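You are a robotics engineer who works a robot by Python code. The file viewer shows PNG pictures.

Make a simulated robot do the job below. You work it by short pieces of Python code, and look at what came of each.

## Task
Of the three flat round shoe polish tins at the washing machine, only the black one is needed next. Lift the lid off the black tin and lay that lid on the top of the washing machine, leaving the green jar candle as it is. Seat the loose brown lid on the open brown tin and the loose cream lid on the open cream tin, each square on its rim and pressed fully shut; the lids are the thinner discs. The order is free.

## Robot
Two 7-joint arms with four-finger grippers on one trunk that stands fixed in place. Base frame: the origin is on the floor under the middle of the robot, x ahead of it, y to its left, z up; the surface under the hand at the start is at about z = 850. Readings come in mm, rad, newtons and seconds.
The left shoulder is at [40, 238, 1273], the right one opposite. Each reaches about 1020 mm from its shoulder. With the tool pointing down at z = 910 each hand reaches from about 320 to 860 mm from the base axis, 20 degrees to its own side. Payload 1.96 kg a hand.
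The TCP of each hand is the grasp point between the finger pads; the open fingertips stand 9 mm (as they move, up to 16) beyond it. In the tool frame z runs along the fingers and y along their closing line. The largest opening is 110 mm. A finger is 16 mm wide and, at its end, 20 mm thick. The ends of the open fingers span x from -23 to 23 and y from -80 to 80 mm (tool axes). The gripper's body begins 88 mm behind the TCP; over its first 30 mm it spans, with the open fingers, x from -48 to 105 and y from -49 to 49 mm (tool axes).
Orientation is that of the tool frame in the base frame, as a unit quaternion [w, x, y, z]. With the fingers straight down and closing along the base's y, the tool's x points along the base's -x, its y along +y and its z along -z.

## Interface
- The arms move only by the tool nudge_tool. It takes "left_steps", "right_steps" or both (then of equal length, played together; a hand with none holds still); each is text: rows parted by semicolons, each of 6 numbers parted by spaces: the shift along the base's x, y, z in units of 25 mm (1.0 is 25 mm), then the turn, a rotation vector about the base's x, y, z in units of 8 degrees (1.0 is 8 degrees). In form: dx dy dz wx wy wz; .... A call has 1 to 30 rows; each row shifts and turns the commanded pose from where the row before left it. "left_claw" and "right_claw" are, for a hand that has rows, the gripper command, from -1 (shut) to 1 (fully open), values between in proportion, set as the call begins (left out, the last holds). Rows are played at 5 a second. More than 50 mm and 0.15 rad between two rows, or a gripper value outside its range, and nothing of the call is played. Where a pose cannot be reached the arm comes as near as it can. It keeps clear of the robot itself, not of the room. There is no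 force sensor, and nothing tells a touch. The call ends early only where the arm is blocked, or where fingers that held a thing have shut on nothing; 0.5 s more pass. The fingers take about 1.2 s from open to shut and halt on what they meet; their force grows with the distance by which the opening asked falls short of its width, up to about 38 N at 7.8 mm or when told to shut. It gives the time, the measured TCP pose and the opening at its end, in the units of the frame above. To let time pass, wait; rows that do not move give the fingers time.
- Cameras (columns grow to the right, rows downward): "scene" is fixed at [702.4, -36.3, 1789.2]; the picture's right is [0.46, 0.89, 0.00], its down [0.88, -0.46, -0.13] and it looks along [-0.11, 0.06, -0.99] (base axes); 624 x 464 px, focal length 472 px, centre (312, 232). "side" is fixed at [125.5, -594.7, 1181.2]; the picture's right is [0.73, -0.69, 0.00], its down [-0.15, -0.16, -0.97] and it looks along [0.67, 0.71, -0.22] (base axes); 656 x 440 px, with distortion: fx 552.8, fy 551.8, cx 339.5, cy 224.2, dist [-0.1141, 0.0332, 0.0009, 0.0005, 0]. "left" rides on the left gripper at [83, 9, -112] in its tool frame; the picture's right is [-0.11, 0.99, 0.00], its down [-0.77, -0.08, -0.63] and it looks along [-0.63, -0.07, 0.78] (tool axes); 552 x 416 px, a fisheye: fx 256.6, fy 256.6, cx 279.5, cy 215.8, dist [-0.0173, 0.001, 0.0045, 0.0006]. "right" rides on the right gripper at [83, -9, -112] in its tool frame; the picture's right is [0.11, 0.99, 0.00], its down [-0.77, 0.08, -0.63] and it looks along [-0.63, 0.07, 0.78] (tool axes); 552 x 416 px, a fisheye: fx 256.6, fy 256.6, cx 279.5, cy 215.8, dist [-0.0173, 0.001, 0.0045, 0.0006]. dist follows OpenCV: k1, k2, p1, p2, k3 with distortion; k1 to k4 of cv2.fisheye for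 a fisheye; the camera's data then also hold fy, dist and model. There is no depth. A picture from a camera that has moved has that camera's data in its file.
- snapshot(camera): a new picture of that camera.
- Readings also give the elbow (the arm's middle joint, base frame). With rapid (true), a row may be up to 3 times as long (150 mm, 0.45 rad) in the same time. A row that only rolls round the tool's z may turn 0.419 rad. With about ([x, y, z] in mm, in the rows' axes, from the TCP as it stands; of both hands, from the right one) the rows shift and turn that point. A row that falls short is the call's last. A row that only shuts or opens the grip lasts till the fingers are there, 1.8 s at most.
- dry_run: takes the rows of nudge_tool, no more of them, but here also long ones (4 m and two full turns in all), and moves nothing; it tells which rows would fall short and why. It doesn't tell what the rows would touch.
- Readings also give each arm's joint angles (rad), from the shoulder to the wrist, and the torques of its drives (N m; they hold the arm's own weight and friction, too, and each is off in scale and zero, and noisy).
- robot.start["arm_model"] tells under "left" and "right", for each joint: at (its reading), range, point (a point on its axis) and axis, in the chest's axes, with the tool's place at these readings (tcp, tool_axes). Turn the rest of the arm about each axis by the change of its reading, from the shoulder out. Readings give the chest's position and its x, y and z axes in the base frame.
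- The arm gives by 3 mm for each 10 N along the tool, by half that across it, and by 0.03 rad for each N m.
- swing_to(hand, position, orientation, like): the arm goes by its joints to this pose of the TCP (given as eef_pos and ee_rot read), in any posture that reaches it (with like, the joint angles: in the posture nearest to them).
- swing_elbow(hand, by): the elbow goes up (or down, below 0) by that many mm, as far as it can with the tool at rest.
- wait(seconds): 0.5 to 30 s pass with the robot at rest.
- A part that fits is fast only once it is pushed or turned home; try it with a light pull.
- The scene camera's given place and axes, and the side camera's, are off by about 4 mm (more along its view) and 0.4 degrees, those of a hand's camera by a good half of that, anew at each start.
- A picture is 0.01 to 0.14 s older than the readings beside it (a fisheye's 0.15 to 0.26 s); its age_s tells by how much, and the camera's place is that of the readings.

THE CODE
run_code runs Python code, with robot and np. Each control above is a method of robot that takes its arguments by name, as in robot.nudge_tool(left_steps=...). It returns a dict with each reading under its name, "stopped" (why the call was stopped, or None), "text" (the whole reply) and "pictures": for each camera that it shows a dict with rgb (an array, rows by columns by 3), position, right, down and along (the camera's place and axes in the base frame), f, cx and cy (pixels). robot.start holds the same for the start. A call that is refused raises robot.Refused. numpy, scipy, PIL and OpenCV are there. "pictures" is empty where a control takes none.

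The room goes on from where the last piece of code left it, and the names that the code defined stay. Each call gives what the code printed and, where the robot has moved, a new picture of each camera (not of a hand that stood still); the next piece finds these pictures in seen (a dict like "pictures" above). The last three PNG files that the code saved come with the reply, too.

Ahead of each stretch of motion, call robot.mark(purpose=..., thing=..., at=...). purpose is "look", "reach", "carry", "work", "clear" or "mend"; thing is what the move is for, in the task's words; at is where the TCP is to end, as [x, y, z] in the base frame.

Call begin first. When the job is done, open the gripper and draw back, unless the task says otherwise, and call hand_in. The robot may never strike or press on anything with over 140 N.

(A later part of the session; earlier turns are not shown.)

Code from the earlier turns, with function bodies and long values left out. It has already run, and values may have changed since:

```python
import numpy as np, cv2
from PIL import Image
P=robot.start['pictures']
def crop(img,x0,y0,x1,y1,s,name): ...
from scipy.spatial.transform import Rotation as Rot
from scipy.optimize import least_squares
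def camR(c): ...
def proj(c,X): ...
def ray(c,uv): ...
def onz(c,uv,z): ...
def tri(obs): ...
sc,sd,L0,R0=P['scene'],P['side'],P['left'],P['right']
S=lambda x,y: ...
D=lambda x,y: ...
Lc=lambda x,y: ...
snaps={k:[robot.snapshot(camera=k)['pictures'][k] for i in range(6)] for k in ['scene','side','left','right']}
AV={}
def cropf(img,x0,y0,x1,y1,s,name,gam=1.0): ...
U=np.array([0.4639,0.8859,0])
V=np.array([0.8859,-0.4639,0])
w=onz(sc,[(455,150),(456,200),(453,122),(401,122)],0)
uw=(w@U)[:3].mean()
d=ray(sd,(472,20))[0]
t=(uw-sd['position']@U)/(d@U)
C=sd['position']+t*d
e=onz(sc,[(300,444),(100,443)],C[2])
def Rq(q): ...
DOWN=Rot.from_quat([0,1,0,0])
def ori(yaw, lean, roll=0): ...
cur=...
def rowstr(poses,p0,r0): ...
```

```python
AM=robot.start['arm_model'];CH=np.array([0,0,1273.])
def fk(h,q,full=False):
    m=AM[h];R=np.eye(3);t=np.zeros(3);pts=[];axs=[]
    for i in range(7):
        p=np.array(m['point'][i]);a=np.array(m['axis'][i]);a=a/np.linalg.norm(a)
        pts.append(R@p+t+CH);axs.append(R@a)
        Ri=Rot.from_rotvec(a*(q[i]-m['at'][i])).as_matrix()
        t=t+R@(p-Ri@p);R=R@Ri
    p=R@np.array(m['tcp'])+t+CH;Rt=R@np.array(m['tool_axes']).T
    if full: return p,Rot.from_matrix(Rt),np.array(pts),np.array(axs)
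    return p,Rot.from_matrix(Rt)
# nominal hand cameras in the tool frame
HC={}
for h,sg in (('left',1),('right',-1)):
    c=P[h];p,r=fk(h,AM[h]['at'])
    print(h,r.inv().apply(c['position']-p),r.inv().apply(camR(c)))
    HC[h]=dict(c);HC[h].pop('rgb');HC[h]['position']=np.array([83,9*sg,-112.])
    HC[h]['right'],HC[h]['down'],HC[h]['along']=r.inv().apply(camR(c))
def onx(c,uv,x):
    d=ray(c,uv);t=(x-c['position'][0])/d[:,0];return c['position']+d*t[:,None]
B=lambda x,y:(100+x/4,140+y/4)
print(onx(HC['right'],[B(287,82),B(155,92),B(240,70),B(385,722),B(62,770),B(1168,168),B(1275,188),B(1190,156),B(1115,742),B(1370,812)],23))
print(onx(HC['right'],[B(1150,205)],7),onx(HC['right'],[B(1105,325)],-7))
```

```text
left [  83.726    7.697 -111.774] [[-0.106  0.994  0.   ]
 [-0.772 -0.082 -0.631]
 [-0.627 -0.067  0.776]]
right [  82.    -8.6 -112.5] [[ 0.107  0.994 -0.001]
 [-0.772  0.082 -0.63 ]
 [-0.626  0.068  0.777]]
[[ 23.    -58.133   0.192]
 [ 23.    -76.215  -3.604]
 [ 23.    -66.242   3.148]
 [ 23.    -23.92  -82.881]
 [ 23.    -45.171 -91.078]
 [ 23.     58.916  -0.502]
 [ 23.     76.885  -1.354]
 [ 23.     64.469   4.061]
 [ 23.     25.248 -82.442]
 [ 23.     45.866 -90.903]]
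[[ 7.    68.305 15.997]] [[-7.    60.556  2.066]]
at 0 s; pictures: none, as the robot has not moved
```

```python
from scipy.spatial import ConvexHull
from scipy.ndimage import map_coordinates, gaussian_filter
for h,sg in (('left',-1),('right',1)):
    HC[h]['right']=np.array([0.1065*sg,0.9943,0]);HC[h]['down']=np.array([-0.7718,0.0826*sg,-0.6305]);HC[h]['along']=np.array([-0.6269,0.0672*sg,0.7762])
def grab(cam,n=5):
    ss=[robot.snapshot(camera=cam)['pictures'][cam] for i in range(n)]
    c=dict(ss[-1]);c['rgb']=np.mean([s['rgb'] for s in ss],0);c['cam']=cam;return c
def toolpose(c):
    h=c['cam'];Rt=camR(c).T@camR(HC[h]);return c['position']-Rt@HC[h]['position'],Rot.from_matrix(Rt)
for k in AV: AV[k]['cam']=k
PAR={};PRI={}
def addp(n,v,s): PAR[n]=np.atleast_1d(np.array(v,float));PRI[n]=(PAR[n].copy(),np.broadcast_to(np.array(s,float),PAR[n].shape))
addp('c_scene',np.zeros(6),[3,3,6,.006,.006,.006]);addp('c_side',np.zeros(6),[3,3,6,.006,.006,.006])
for h in ('left','right'): addp('c_'+h,np.zeros(6),[1.7,1.7,3,.0035,.0035,.0035])
addp('z0',848,10)
for n,xy in dict(bl=(812,-96),cl=(872.5,-196),bt=(668,-66),ct=(884.5,22),k=(707,115),can=(707,115)).items(): addp(n,xy,50)
for n,v in dict(Rl=38,Hl=11,Rb=38,Hb=10,Rn=35,Ht=20,Rc=38,Hk=100,Rk=38,Rcl=38).items(): addp(n,v,5)
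VIEWS={}
def addview(n,c):
    VIEWS[n]=c
    if c['cam'] in('left','right'): addp('v_'+n,np.zeros(6),[.6,.6,.6,.002,.002,.002])
def cam(n,p=None):
    p=p or PAR;c=VIEWS[n] if isinstance(n,str) else n
    d=p['c_'+c['cam']]+(p.get('v_'+n,0) if isinstance(n,str) else 0);R=camR(c)
    o=dict(c);o['position']=c['position']+d[:3]@R
    o['right'],o['down'],o['along']=Rot.from_rotvec(d[3:]).as_matrix().T@R
    return o
for k in AV: addview(k+'0',AV[k])
Z=np.array([0,0,1.])
def C3(xy,z): return np.array([xy[0],xy[1],float(np.ravel(z)[0])])
OBJ={
 'bl':lambda p:[(C3(p['bl'],p['z0']),p['Rl'][0],Z),(C3(p['bl'],p['z0']+p['Hl']),p['Rl'][0],Z)],
 'cl':lambda p:[(C3(p['cl'],p['z0']),p['Rcl'][0],Z),(C3(p['cl'],p['z0']+p['Hl']),p['Rcl'][0],Z)],
 'bt':lambda p:[(C3(p['bt'],p['z0']),p['Rb'][0],Z),(C3(p['bt'],p['z0']+p['Hb']),p['Rb'][0],Z),(C3(p['bt'],p['z0']+p['Ht']),p['Rn'][0],Z)],
 'ct':lambda p:[(C3(p['ct'],p['z0']),p['Rb'][0],Z),(C3(p['ct'],p['z0']+p['Hb']),p['Rb'][0],Z),(C3(p['ct'],p['z0']+p['Ht']),p['Rn'][0],Z)],
 'k':lambda p:[(C3(p['can'],p['z0']),p['Rc'][0],Z),(C3(p['k'],p['z0']+p['Hk']),p['Rk'][0],Z)],
}
def circ(c,ang):
    C,R,n=c;e1=np.cross([0,1,0],n);e1/=np.linalg.norm(e1);e2=np.cross(n,e1)
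    return C+R*(np.outer(np.cos(ang),e1)+np.outer(np.sin(ang),e2))
ANG=np.linspace(0,2*np.pi,72,endpoint=False)
def ymask(c):
    if 'ym' not in c:
        a=c['rgb'];m=((a[...,2]<0.42*a[...,1])&(a[...,1]>0.68*a[...,0])&(a[...,0]>a[...,1])&(a[...,0]>35)).astype(np.uint8)
        m=cv2.morphologyEx(m,cv2.MORPH_OPEN,np.ones((3,3)));c['ym']=cv2.dilate(m,np.ones((9,9)))
    return c['ym']
EDG={}
def findedges(v,o,rng=3,keep=None):
    c=cam(v);cs=OBJ[o](PAR);pts=[proj(c,circ(k,ANG)) for k in cs];al=np.vstack(pts);hv=ConvexHull(al).vertices
    ym=ymask(VIEWS[v]);img=c['rgb'];out=[];s=np.arange(-rng-1,rng+1.01,0.1);H,W=ym.shape
    for i in hv:
        ci,ai=divmod(i,72);q=pts[ci][ai];t=pts[ci][(ai+1)%72]-pts[ci][ai-1];n=np.array([t[1],-t[0]]);n/=np.linalg.norm(n)
        if n@(q-al.mean(0))<0:n=-n
        if not(5<q[0]<W-5 and 5<q[1]<H-5) or ym[int(q[1]),int(q[0])]: continue
        if keep is not None and not keep(q,ci): continue
        xy=q+np.outer(s,n)-0.5
        pr=np.stack([map_coordinates(img[...,k],[xy[:,1],xy[:,0]],order=1) for k in range(3)],1)
        g=np.linalg.norm(np.gradient(gaussian_filter(pr,(5,0)),axis=0),axis=1)*10
        j=10+np.argmax(g[10:-10])
        if j in(10,len(s)-11) or g[j]<6: continue
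        out.append((ci,ANG[ai],*(q+s[j]*n),*n))
    EDG[(v,o)]=np.array(out)
    if len(out)==0: del EDG[(v,o)]
PTS=[]  # (view, name, uv, sigma)
def pt3(p,n):
    v=p[n]
    if len(v)==3: return v
    return C3(v,0 if n.startswith('f') else p['z0'])
def solve(free=None,verbose=True):
    names=list(PAR) if free is None else free
    sz=np.cumsum([0]+[len(PAR[n]) for n in names])
    def un(x):
        p=dict(PAR)
        for i,n in enumerate(names): p[n]=x[sz[i]:sz[i+1]]
        return p
    def res(x,rep=False):
        p=un(x);cs={v:cam(v,p) for v in VIEWS};r=[];ob={}
        for (v,o),e in EDG.items():
            if o not in ob: ob[o]=OBJ[o](p)
            X=np.zeros((len(e),3))
            for ci,k in enumerate(ob[o]):
                m=e[:,0]==ci
                if m.any():X[m]=circ(k,e[m,1])
            d=((proj(cs[v],X)-e[:,2:4])*e[:,4:6]).sum(1)
            if rep: print(v,o,len(d),'%.2f %.2f'%(np.median(d),np.median(abs(d))),end=' | ')
            r.append(np.sign(d)*np.sqrt(np.log1p((d/0.5)**2))*0.5/0.8)
        for v,n,uv,sg in PTS:
            d=proj(cs[v],pt3(p,n))[0]-uv;r.append(np.sign(d)*np.sqrt(np.log1p((d/sg/2)**2))*2)
            if rep and abs(d).max()>0.8: print(v,n,d.round(1),end=' | ')
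        for n in names: r.append((p[n]-PRI[n][0])/PRI[n][1])
        return np.concatenate(r)
    s=least_squares(res,np.concatenate([PAR[n] for n in names]),x_scale=np.concatenate([np.minimum(PRI[n][1],2) for n in names]),max_nfev=25)
    PAR.update(un(s.x))
    sd_=np.sqrt(np.diag(np.linalg.inv(s.jac.T@s.jac)))
    global SDV;SDV={n:sd_[sz[i]:sz[i+1]] for i,n in enumerate(names)}
    if verbose: res(s.x,True);print()
def show(*ns):
    for n in ns: print(n,PAR[n].round(4 if n[:2] in('c_','v_') else 2),'+-',SDV.get(n,np.zeros(1)).round(2))
# seed with the hand-picked centres
seed={'k':[('scene0',S(754,192)),('side0',D(215,133)),('left0',Lc(553,460))],'bt':[('scene0',S(257,338)),('side0',D(513,530)),('right0',(351.5,210.5))],
'ct':[('scene0',S(730,738)),('side0',D(751,307)),('left0',Lc(420,647))],'bl':[('scene0',S(360,708)),('side0',D(888,464)),('right0',(320.3,258.5))],'cl':[('scene0',S(199,982)),('side0',D(1259,495)),('right0',(273,273))]}
for n,l in seed.items():
    addp('s_'+n,tri([(VIEWS[v],uv) for v,uv in l])[0],50)
    for v,uv in l: PTS.append((v,'s_'+n,np.array(uv),0.7))
solve()
for n in seed: show('s_'+n);PAR[n]=PAR['s_'+n][:2].copy()
PAR['can']=PAR['k'].copy();PAR['z0']=PAR['s_bl'][2:]-11;PAR['Hk']=PAR['s_k'][2:]-PAR['z0']
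def overlay(v,objs,box,s,name,gam=0.7,extra=None):
    c=cam(v);a=cropf(c['rgb'],*box,s,None,gam).copy();o0=np.array(box[:2])
    for o in objs:
        for k in OBJ[o](PAR):
            for q in (proj(c,circ(k,ANG))-o0)*s: cv2.circle(a,tuple(int(round(x)) for x in q),1,(0,255,255),-1)
        for q in (EDG.get((v,o),np.zeros((0,6)))[:,2:4]-o0)*s: cv2.circle(a,tuple(int(round(x)) for x in q),1,(255,0,0),-1)
    if extra is not None:
        for q in (proj(c,extra)-o0)*s: cv2.circle(a,tuple(int(round(x)) for x in q),2,(255,0,255),-1)
    if name: Image.fromarray(a).save(name)
    return a
def blob(v,uv,sg=1.5,r=3):
    g=VIEWS[v]['rgb'].mean(2);d=gaussian_filter(g,sg*2.2)-gaussian_filter(g,sg*0.8)
    xs=np.arange(-r,r+.01,.1);X,Y=np.meshgrid(uv[0]-.5+xs,uv[1]-.5+xs);w=map_coordinates(d,[Y,X],order=3);j=np.unravel_index(w.argmax(),w.shape)
    return np.array([X[j]+.5,Y[j]+.5]),w.max()
for i,(uv,vs) in enumerate([((344.5,324.5),['side0','left0','right0']),((366,318.5),['side0','left0']),((349,385),['side0','left0','right0']),((509.5,404.5),['side0'])]):
    u,w=blob('scene0',uv);X=onz(cam('scene0'),u,PAR['z0'][0])[0];addp('d%d'%i,X[:2],50);PTS.append(('scene0','d%d'%i,u,0.3))
    for v in vs:
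        q=proj(cam(v),X)[0];u,w=blob(v,q);print(i,v,q,u,w);PTS.append((v,'d%d'%i,u,0.35))
PTS[:]=[x for x in PTS if not x[1].startswith('s_')]
for n in seed: del PAR['s_'+n]
VO={'scene0':['bl','cl','bt','ct','k'],'side0':['bl','cl','bt','ct','k'],'left0':['ct','k'],'right0':['bl','cl','bt']}
for it in range(2):
    for v in VO:
        for o in VO[v]: findedges(v,o,2)
    solve(verbose=it==1)
show(*[n for n in PAR])
overlay('side0',VO['side0'],(270,220,550,345),5,'a.png');overlay('scene0',VO['scene0'],(250,225,430,440),5,'b.png');_=overlay('left0',VO['left0'],(200,175,300,290),8,'c.png')
```

```text
s_k [703.83 114.58 946.23] +- [3.2  2.14 3.62]
s_bt [664.29 -68.42 866.28] +- [3.18 2.18 3.72]
s_ct [880.82  21.51 865.6 ] +- [4.15 2.33 4.09]
s_bl [807.42 -97.39 857.35] +- [3.84 2.21 3.87]
s_cl [ 868.07 -196.93  858.06] +- [4.18 2.33 3.91]
0 side0 [389.207 299.249] [388.907 299.049] 8.034345357199813
0 left0 [206.702 235.167] [206.502 235.767] 8.330018203917593
0 right0 [357.407 249.436] [357.707 251.236] 6.9435895102079
1 side0 [374.13  291.535] [374.43  291.535] 5.815598912991019
1 left0 [225.774 236.922] [224.274 237.722] 2.220739369711039
2 side0 [447.838 291.167] [448.438 290.367] 3.2003791510763744
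2 left0 [202.318 265.309] [202.418 265.809] 5.307671632095352
2 right0 [327.466 277.212] [327.866 279.112] 5.741915379605383
3 side0 [402.313 245.686] [403.113 246.386] 4.827712153479264
scene0 bl 74 -0.11 0.12 | scene0 cl 74 0.11 0.27 | scene0 bt 74 -0.37 0.46 | scene0 ct 65 0.66 0.66 | scene0 k 67 -0.10 0.18 | side0 bl 74 -0.02 0.09 | side0 cl 60 -0.10 0.14 | side0 bt 76 -0.00 0.10 | side0 ct 75 -0.16 0.19 | side0 k 69 0.09 0.17 | left0 ct 71 0.11 0.18 | left0 k 64 0.06 0.15 | right0 bl 74 0.25 0.25 | right0 cl 44 -0.04 0.14 | right0 bt 76 0.13 0.17 | 
c_scene [-1.778  0.145 12.018 -0.001 -0.002  0.005] +- [2.55 2.54 3.43 0.   0.   0.  ]
c_side [ 0.238  2.084 -0.469  0.001 -0.005  0.002] +- [2.18 2.   3.46 0.   0.   0.  ]
c_left [ 1.572  0.9   -2.008 -0.001  0.002 -0.001] +- [1.55 1.43 2.26 0.   0.   0.  ]
c_right [-0.861  0.212 -1.446  0.    -0.     0.   ] +- [1.49 1.44 2.09 0.   0.   0.  ]
z0 [849.66] +- [2.62]
bl [808.25 -96.74] +- [2.72 1.79]
cl [ 868.19 -196.22] +- [2.97 1.97]
bt [666.33 -66.98] +- [2.19 1.66]
ct [881.65  21.1 ] +- [3.11 1.95]
k [705.98 114.66] +- [2.3 1.8]
can [707.49 114.69] +- [2.43 1.99]
Rl [36.27] +- [0.24]
Hl [9.93] +- [0.32]
Rb [35.74] +- [0.26]
Hb [10.52] +- [1.76]
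Rn [32.48] +- [0.47]
Ht [19.43] +- [0.39]
Rc [35.46] +- [0.56]
Hk [99.07] +- [0.71]
Rk [36.36] +- [0.35]
Rcl [36.37] +- [0.26]
v_left0 [ 0.196  0.112 -0.08  -0.     0.001 -0.   ] +- [0.59 0.59 0.59 0.   0.   0.  ]
v_right0 [-0.107  0.026 -0.058  0.    -0.     0.   ] +- [0.59 0.59 0.59 0.   0.   0.  ]
d0 [785.05 -13.33] +- [2.68 1.84]
d1 [794.31  29.11] +- [2.74 1.92]
d2 [889.26 -58.49] +- [3.13 1.93]
d3 [1062.52  192.06] +- [4.14 2.64]
at 0 s; pictures: a.png, b.png, c.png
```

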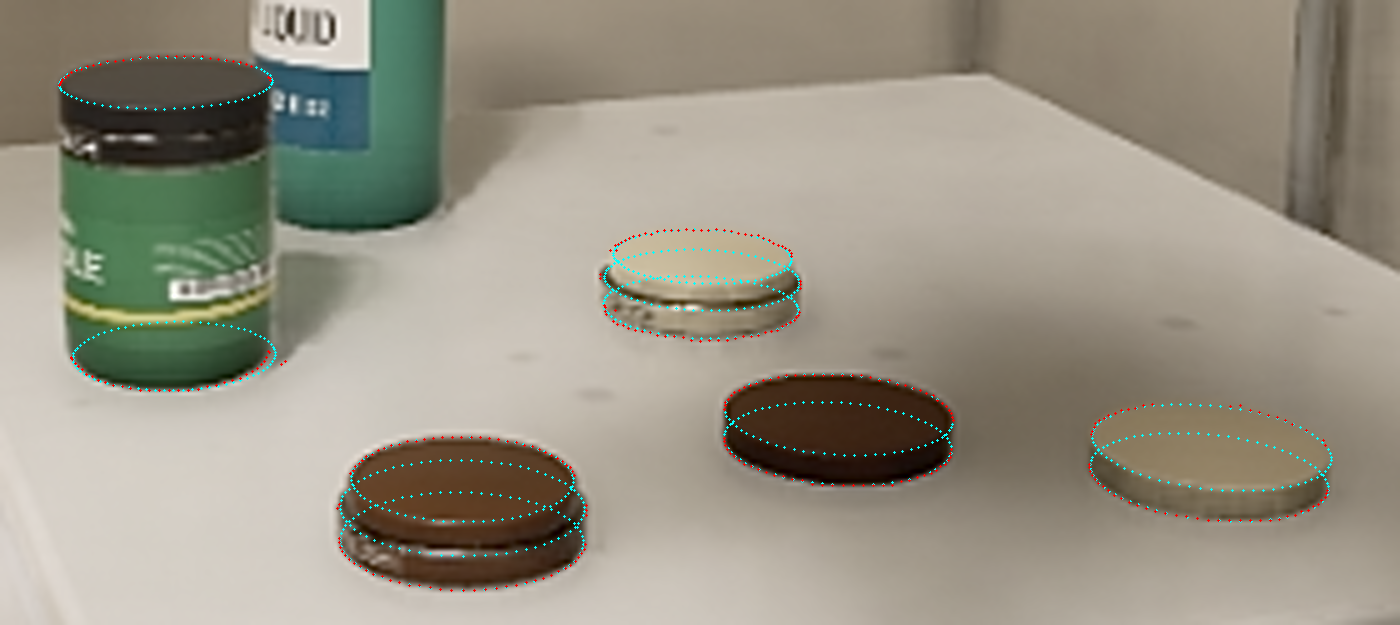

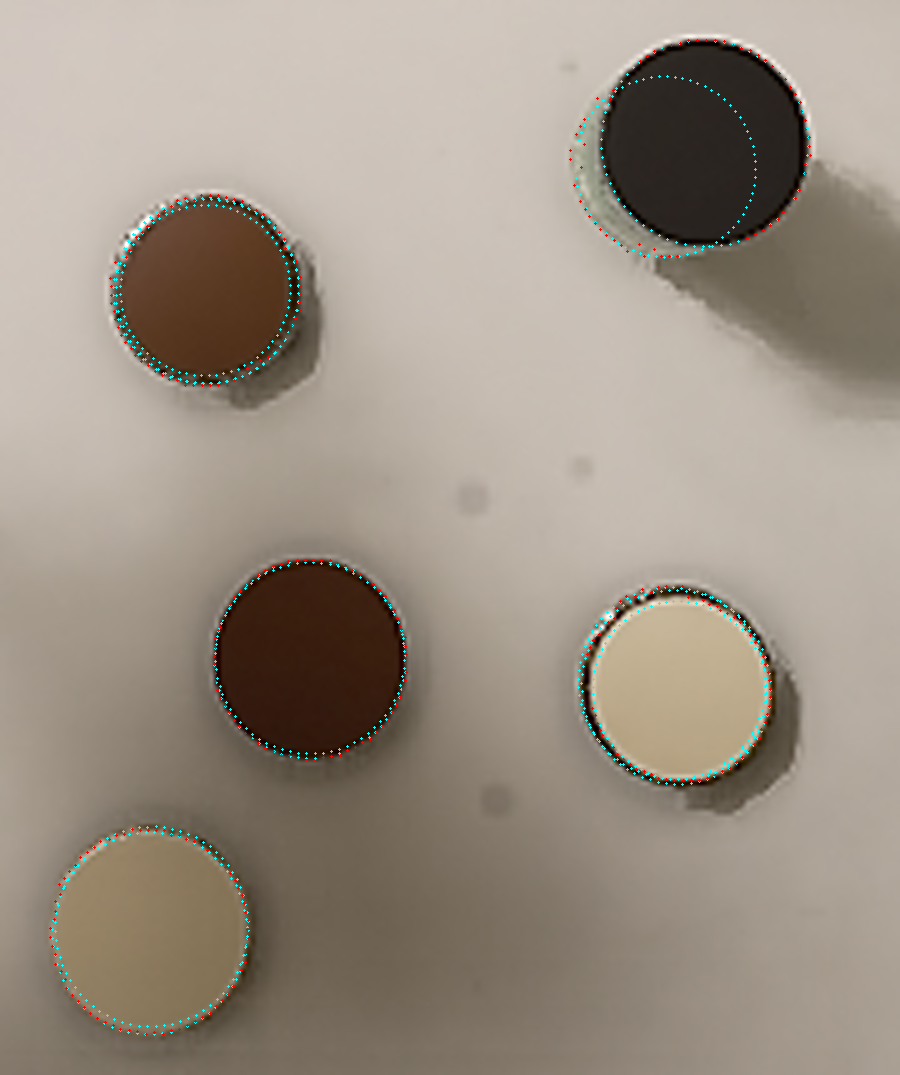

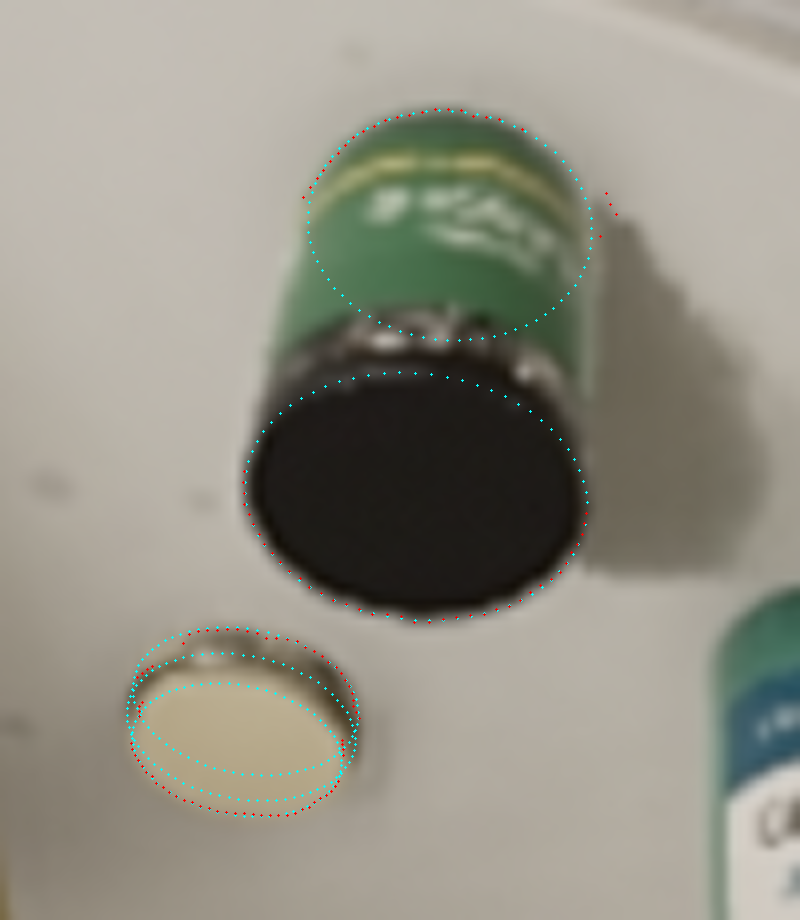

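```python
CMD={h:fk(h,AM[h]['at']) for h in('left','right')}
LAST=robot.start
def hd(yaw): return np.array([np.cos(np.radians(yaw)),np.sin(np.radians(yaw)),0])
def bez(ctrl,t):
    c=[np.array(x,float) for x in ctrl]
    while len(c)>1: c=[a*(1-t)+b*t for a,b in zip(c[:-1],c[1:])]
    return c[0]
def path(h,ctrl,r1=None,n=None,step=30,start=None,rspan=(0,1)):
    p0,r0=start or CMD[h];r1=r0 if r1 is None else r1
    ts=np.linspace(0,1,201);pp=np.array([bez([p0]+list(ctrl),t) for t in ts]);s=np.r_[0,np.cumsum(np.linalg.norm(np.diff(pp,axis=0),axis=1))]
    w=(r1*r0.inv()).as_rotvec()
    n=n or int(max(2,np.ceil(s[-1]/step),np.ceil(np.linalg.norm(w)/0.09/(rspan[1]-rspan[0]))))
    out=[]
    for i in range(1,n+1):
        u=i/n;u=u*u*(3-2*u);t=np.interp(u*s[-1],s,ts) if s[-1]>1e-6 else 1
        out.append((bez([p0]+list(ctrl),t),Rot.from_rotvec(w*np.clip((u-rspan[0])/(rspan[1]-rspan[0]),0,1))*r0))
    return out
LOG=[]
def go(claws={},**paths):
    global LAST
    kw={h+'_steps':rowstr(p,*CMD[h]) for h,p in paths.items()}
    for h,g in claws.items(): kw[h+'_claw']=2*g/110-1
    r=robot.nudge_tool(**kw);LAST=r
    for h,p in paths.items():
        CMD[h]=p[-1]
        print(h,'cmd',CMD[h][0].round(1),'is',r[h+'_eef_pos'],'fk',fk(h,r[h+'_joint angles'])[0].round(1),'rot err',(Rq(r[h+'_ee_rot'])*CMD[h][1].inv()).as_rotvec(degrees=True).round(2),'gap',r[h+'_finger_gap'])
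        print('  q',r[h+'_joint angles'],'tau',r[h+'_joint torques'],'elbow',r[h+'_elbow'])
    print('t',r['t'],'stopped',r['stopped'])
    if r['stopped']: print(r['text'])
    LOG.append(({k:v for k,v in r.items() if k!='pictures'},dict(CMD)))
    return r
def dry(h,poses): return robot.dry_run(**{h+'_steps':rowstr(poses,*CMD[h])})['text']
for lean in (34,36,38,40):
    g=lambda o,yaw,z,ds=0:(C3(PAR[o],z)+hd(yaw)*(8+ds),ori(yaw,lean))
    print(lean,dry('right',[g('bl',14,925,-30),g('bl',14,875),g('bl',14,910),g('bt',14,910),g('bt',14,878),g('bt',14,920),g('cl',8,920,-30),g('cl',8,875),g('cl',8,910),g('ct',17,910),g('ct',17,875,5)]))
```

```text
34 right hand would fall short: row 11 (row 11: joint 7 at its end (1 is at the shoulder); short by 23.0 mm and 0.0 rad; no clear posture reaches the last pose from here)
36 every row is in reach
38 every row is in reach
40 every row is in reach
at 0 s; pictures: scene, side
```

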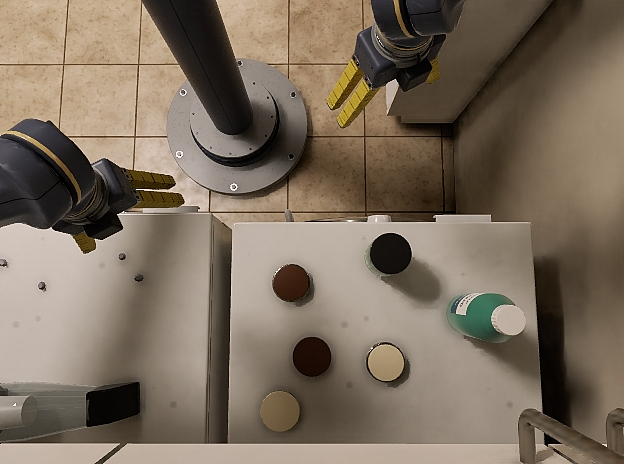

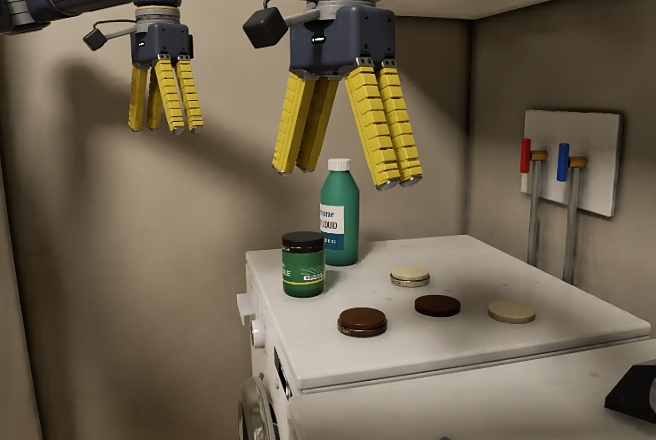

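```python
O1=ori(14,38)
G=C3(PAR['bl'],875)+8*hd(14)
H=G-22*hd(14)+[0,0,45]
robot.mark(purpose='reach',thing='loose brown lid',at=G.round(1).tolist())
pa=path('right',[(700,-135,1040),H],O1)
print(len(pa),dry('right',pa))
r=go({'right':92},right=pa)
for k in('right','side','scene'): addview(k+'1',grab(k))
print(toolpose(VIEWS['right1'])[0])
overlay('right1',['bl','cl','ct'],(0,0,552,416),2,'a.png');_=cropf(VIEWS['side1']['rgb'],330,190,500,345,6,'b.png',0.7)
```

```text
14 every row is in reach
right cmd [ 794.7 -100.1  920. ] is [795.3, -100.1, 920.0] fk [794.8 -99.9 919.3] rot err [ 0.03  0.15 -0.01] gap 92.2
  q [1.333, 0.431, -1.634, 1.379, -2.583, 1.077, -2.471] tau [32.59, 0.5, 11.43, 2.27, -0.48, -0.52, -0.01] elbow [444.2, -394.7, 1172.1]
t 3.2 stopped None
[795.445 -99.489 918.196]
at 3 s; pictures: scene, right, side, a.png, b.png
```

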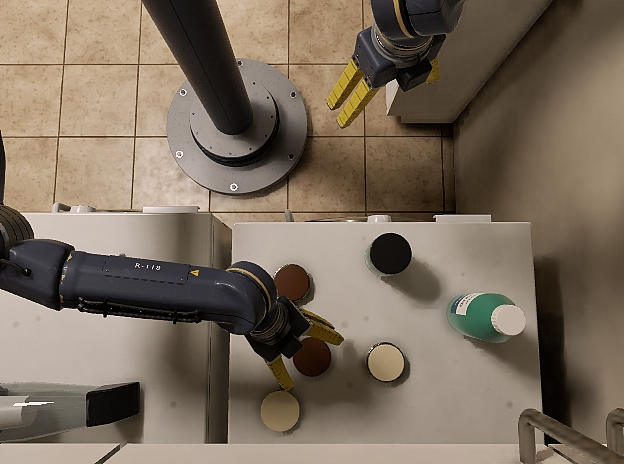

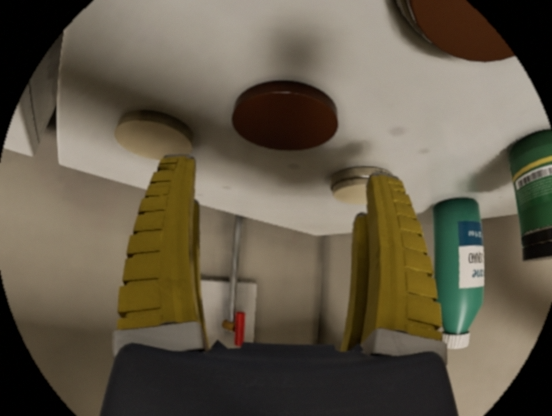

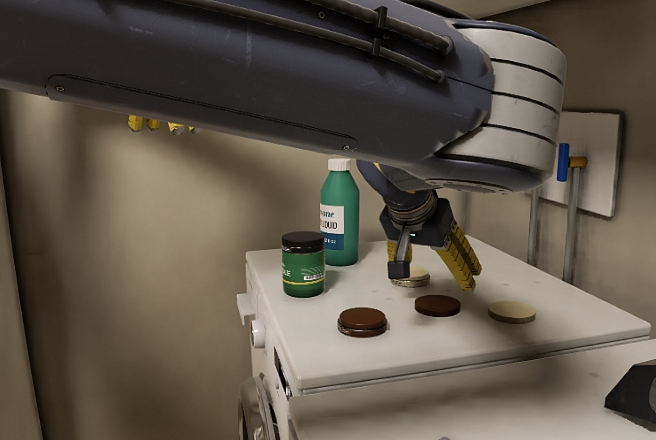

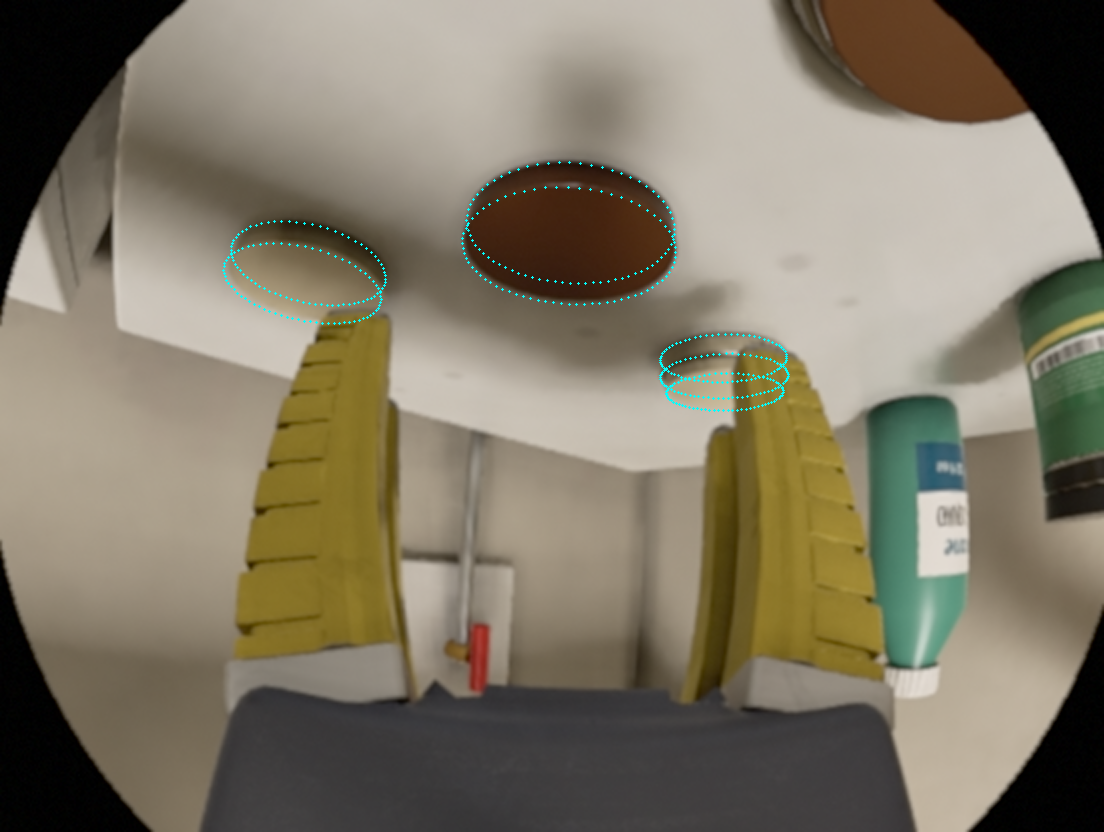

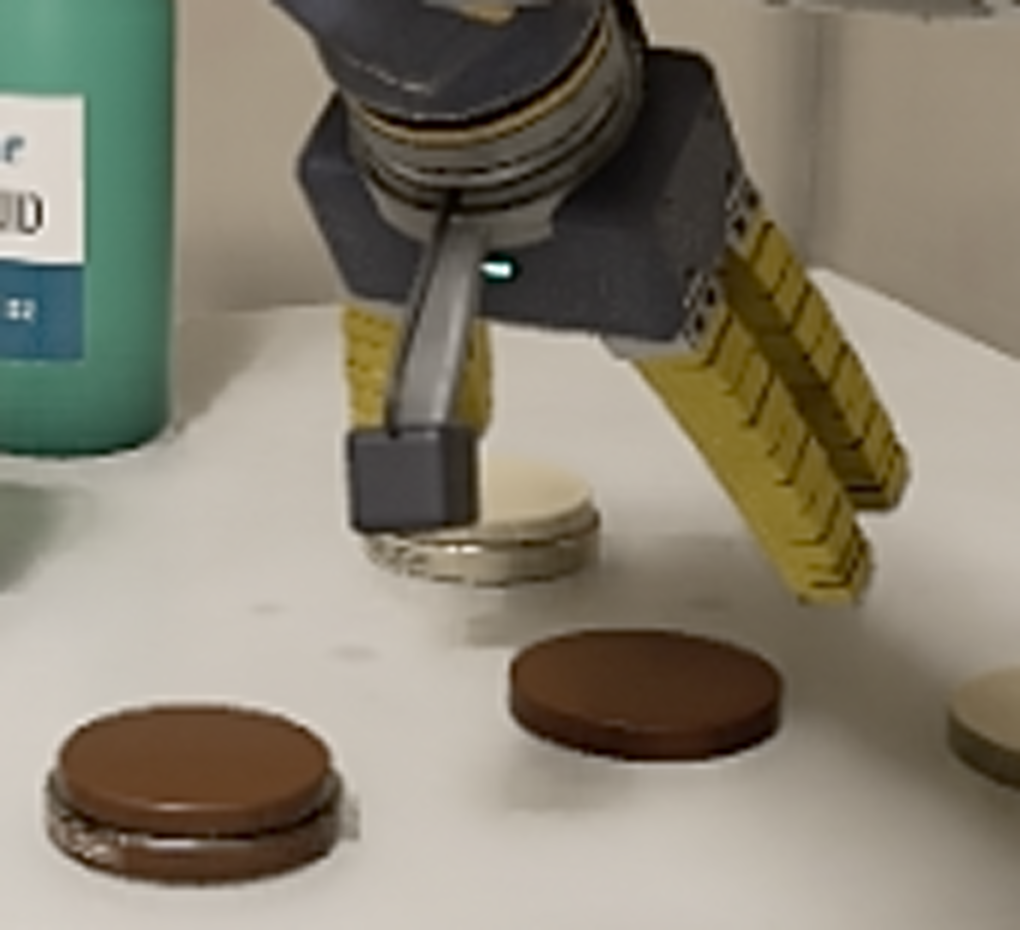

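```python
def setpose(c,p,r):
    h=c['cam'];c['tp']=(np.array(p),r);c['position']=p+r.apply(HC[h]['position']);c['right'],c['down'],c['along']=r.apply(camR(HC[h]))
def bestpose(h,c=None,free=True):
    L=[(np.array(LAST[h+'_eef_pos']),Rq(LAST[h+'_ee_rot']))]
    if c is not None: L.append(toolpose(c))
    if free: L+=[CMD[h],CMD[h],fk(h,LAST[h+'_joint angles'])]
    return np.mean([x[0] for x in L],0),Rot.concatenate([x[1] for x in L]).mean()
setpose(VIEWS['right1'],*bestpose('right',VIEWS['right1']))
for h in('left','right'):
    L=[fk(h,AM[h]['at']),toolpose(VIEWS[h+'0']),cur[h]];setpose(VIEWS[h+'0'],np.mean([x[0] for x in L],0),Rot.concatenate([x[1] for x in L]).mean())
for i in range(3):
    q=proj(cam('right1'),pt3(PAR,'d%d'%i))[0];u,w=blob('right1',q,2.5,4);print(q,u,w);PTS.append(('right1','d%d'%i,u,0.5))
inner=lambda q,ci:np.hypot(q[0]-279,q[1]-215)<275
del EDG[('scene0','ct')],EDG[('scene0','bt')]
for it in range(2):
    for o in('bl','cl','ct','bt','k'): findedges('right1',o,4-it*2,keep=inner)
    solve(verbose=it==1)
show(*PAR)
c=cam('right1');p,r=c['tp']
def tcam(h):
    c=dict(HC[h]);c['cam']=h;return cam(c)
overlay('right1',['bl','cl','ct','bt','k'],(100,0,552,270),3,'a.png')
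a=cropf(c['rgb'],140,140,220,240,8,None,.7);b=cropf(c['rgb'],345,160,425,260,8,None,.7);Image.fromarray(np.hstack([a,b])).save('b.png')
T=[(x,-y,z) for x in(23,7,-7,-23) for y,z in((46,0),(46,8),(54,13),(66,6))]
_=overlay('side1',[],(440,250,500,305),16,'c.png',extra=p+r.apply(T))
```

```text
[397.824 131.725] [397.924 131.225] 8.768231084612443
[424.277 151.29 ] [424.577 151.19 ] 7.822220997311048
[293.598 166.602] [293.598 166.702] 3.8799527483514207
scene0 bl 74 -0.14 0.14 | scene0 cl 74 0.12 0.27 | scene0 k 67 -0.13 0.20 | side0 bl 74 -0.06 0.08 | side0 cl 60 -0.12 0.16 | side0 bt 76 0.02 0.11 | side0 ct 75 -0.10 0.15 | side0 k 69 0.03 0.19 | left0 ct 71 0.16 0.16 | left0 k 64 0.01 0.12 | right0 bl 74 0.27 0.27 | right0 cl 44 -0.07 0.16 | right0 bt 76 0.18 0.23 | right1 bl 74 -0.00 0.09 | right1 cl 58 -0.01 0.11 | right1 ct 50 -0.17 0.22 | right1 bt 16 0.00 0.18 | right1 k 34 0.52 0.85 | left0 d1 [0.9 0. ] | 
c_scene [-1.069  0.855 10.458  0.    -0.003  0.003] +- [2.56 2.51 2.89 0.   0.   0.  ]
c_side [ 0.619  1.913 -1.503  0.001 -0.005  0.002] +- [2.01 1.64 3.03 0.   0.   0.  ]
c_left [ 1.245  0.155 -2.616 -0.001  0.001 -0.   ] +- [1.44 1.36 2.11 0.   0.   0.  ]
c_right [-0.439  0.801 -2.513  0.001 -0.002  0.001] +- [1.35 1.28 1.58 0.   0.   0.  ]
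z0 [849.54] +- [1.64]
bl [807.95 -96.78] +- [1.67 1.51]
cl [ 868.22 -196.1 ] +- [1.84 1.65]
bt [666.1  -66.92] +- [1.46 1.44]
ct [881.62  21.26] +- [1.96 1.62]
k [705.49 115.04] +- [1.52 1.47]
can [706.71 115.33] +- [1.58 1.64]
Rl [36.33] +- [0.17]
Hl [9.88] +- [0.22]
Rb [35.87] +- [0.23]
Hb [10.55] +- [1.62]
Rn [32.71] +- [0.36]
Ht [19.38] +- [0.33]
Rc [35.07] +- [0.45]
Hk [99.01] +- [0.52]
Rk [36.44] +- [0.31]
Rcl [36.4] +- [0.2]
v_left0 [ 0.155  0.019 -0.105 -0.     0.    -0.   ] +- [0.59 0.59 0.59 0.   0.   0.  ]
v_right0 [-0.044  0.17  -0.033 -0.001  0.001 -0.   ] +- [0.57 0.57 0.58 0.   0.   0.  ]
d0 [784.51 -13.17] +- [1.69 1.53]
d1 [793.89  29.57] +- [1.72 1.6 ]
d2 [889.2  -58.46] +- [1.95 1.61]
d3 [1062.04  192.72] +- [2.56 2.15]
v_right1 [-0.011 -0.07  -0.068  0.001 -0.001  0.001] +- [0.56 0.57 0.58 0.   0.   0.  ]
at 3 s; pictures: a.png, b.png, c.png
```

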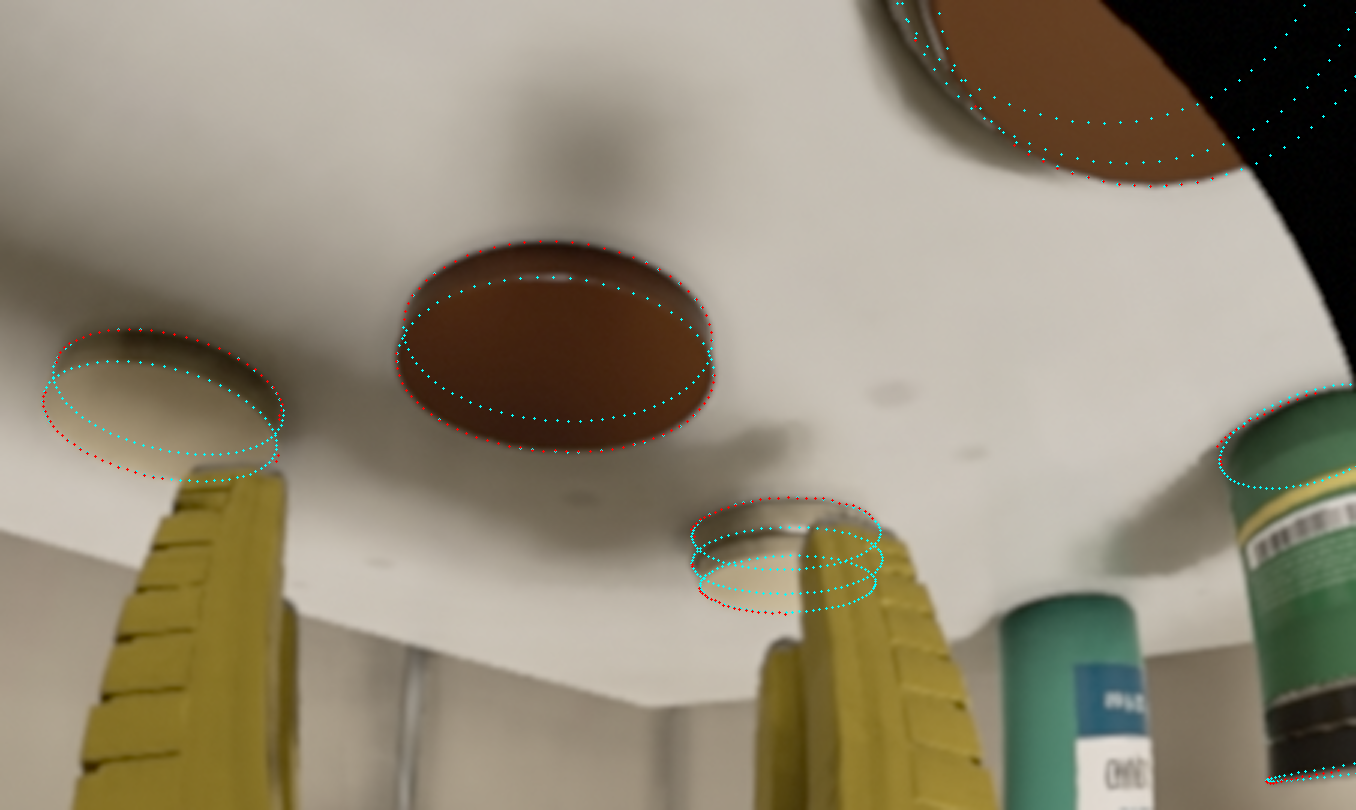

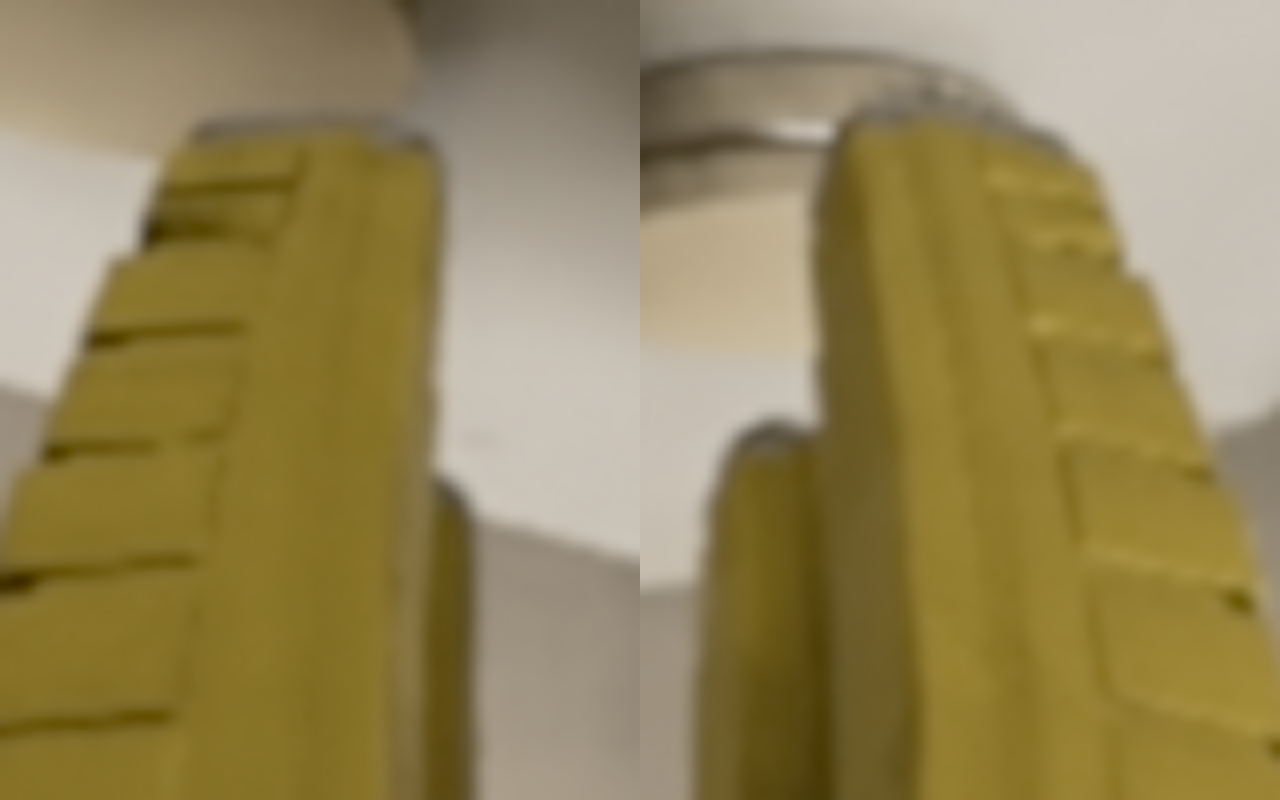

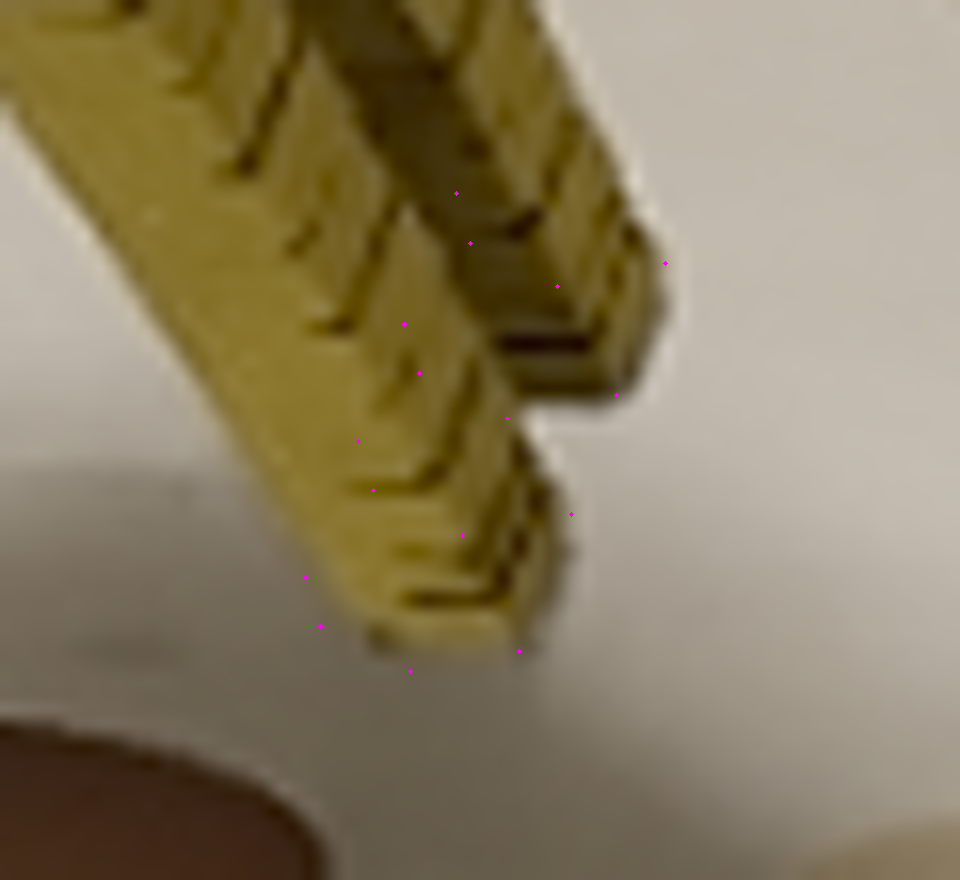

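```python
tc=tcam('right');print(tc['position'])
A_=lambda x,y:(140+x/8,140+y/8);B_=lambda x,y:(345+(x-640)/8,160+y/8)
print(onx(tc,[A_(425,155),A_(350,118),A_(190,140),A_(415,300),A_(400,500),A_(385,780),(190,290),(196,322)],22.5))
print(onx(tc,[B_(868,130),B_(930,103),B_(1085,165),B_(890,300),B_(912,500),B_(922,780),(377,290),(376,328)],22.5))
print(onx(tc,[B_(735,455),B_(775,420)],-7.5))
print(onx(tc,[B(287,82),B(155,92),B(240,70),B(385,722),B(62,770),B(1168,168),B(1275,188),B(1190,156),B(1115,742),B(1370,812)],22.5))
p,r=VIEWS['right0']['tp']
T=[(x,s*y,z) for s in(1,-1) for x in(23,7,-7,-23) for y,z in((58,1),(66,9),(79,-3))]
_=overlay('side0',[],(265,150,435,200),8,'c.png',extra=p+r.apply(T))
```

```text
[  83.911   -9.539 -114.456]
[[ 22.5   -48.746   2.791]
 [ 22.5   -55.753   7.8  ]
 [ 22.5   -66.302   3.692]
 [ 22.5   -43.995 -15.422]
 [ 22.5   -39.295 -34.522]
 [ 22.5   -34.544 -54.184]
 [ 22.5   -28.706 -75.178]
 [ 22.5   -24.962 -85.104]]
[[ 22.5    49.018   3.18 ]
 [ 22.5    55.971   8.815]
 [ 22.5    66.795   2.915]
 [ 22.5    43.54  -18.257]
 [ 22.5    38.736 -37.275]
 [ 22.5    33.072 -57.205]
 [ 22.5    27.839 -71.411]
 [ 22.5    24.261 -84.902]]
[[-7.5   47.996  4.13 ]
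 [-7.5   52.73   9.136]]
[[ 22.5   -60.237   0.523]
 [ 22.5   -78.807  -3.348]
 [ 22.5   -68.574   3.569]
 [ 22.5   -24.977 -84.645]
 [ 22.5   -46.745 -93.068]
 [ 22.5    59.567  -0.35 ]
 [ 22.5    77.89   -1.246]
 [ 22.5    65.224   4.307]
 [ 22.5    25.326 -84.146]
 [ 22.5    46.392 -92.775]]
at 3 s; pictures: c.png
```

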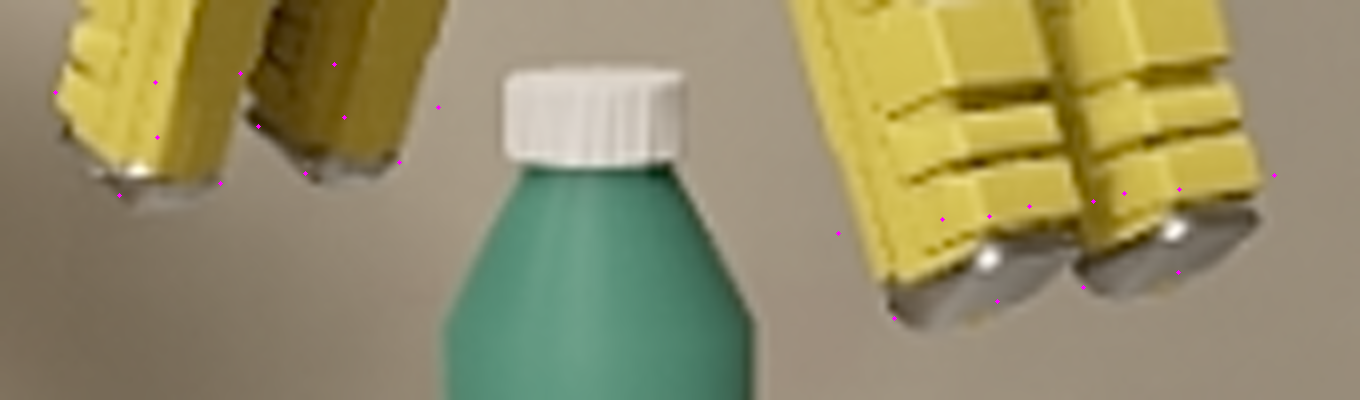

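```python
G=C3(PAR['bl'],874.3)+7*hd(14)
robot.mark(purpose='reach',thing='loose brown lid',at=G.round(1).tolist())
r=go({'right':84},right=path('right',[G+[0,0,15],G],n=5))
for k in('right','side'): addview(k+'2',grab(k))
setpose(VIEWS['right2'],*bestpose('right',VIEWS['right2']))
overlay('right2',['bl'],(140,110,440,250),5,'a.png');_=cropf(VIEWS['side2']['rgb'],400,270,500,335,12,'b.png',0.6)
```

```text
right cmd [814.7 -95.1 874.3] is [812.9, -95.3, 875.9] fk [812.8 -95.3 874.5] rot err [ 0.01 -0.    0.1 ] gap 85.0
  q [1.272, 0.37, -1.632, 1.23, -2.564, 0.979, -2.494] tau [32.92, -0.36, 10.45, 1.83, -0.27, -0.63, -0.09] elbow [445.2, -370.0, 1143.7]
t 4.7 stopped None
at 5 s; pictures: scene, right, side, a.png, b.png
```

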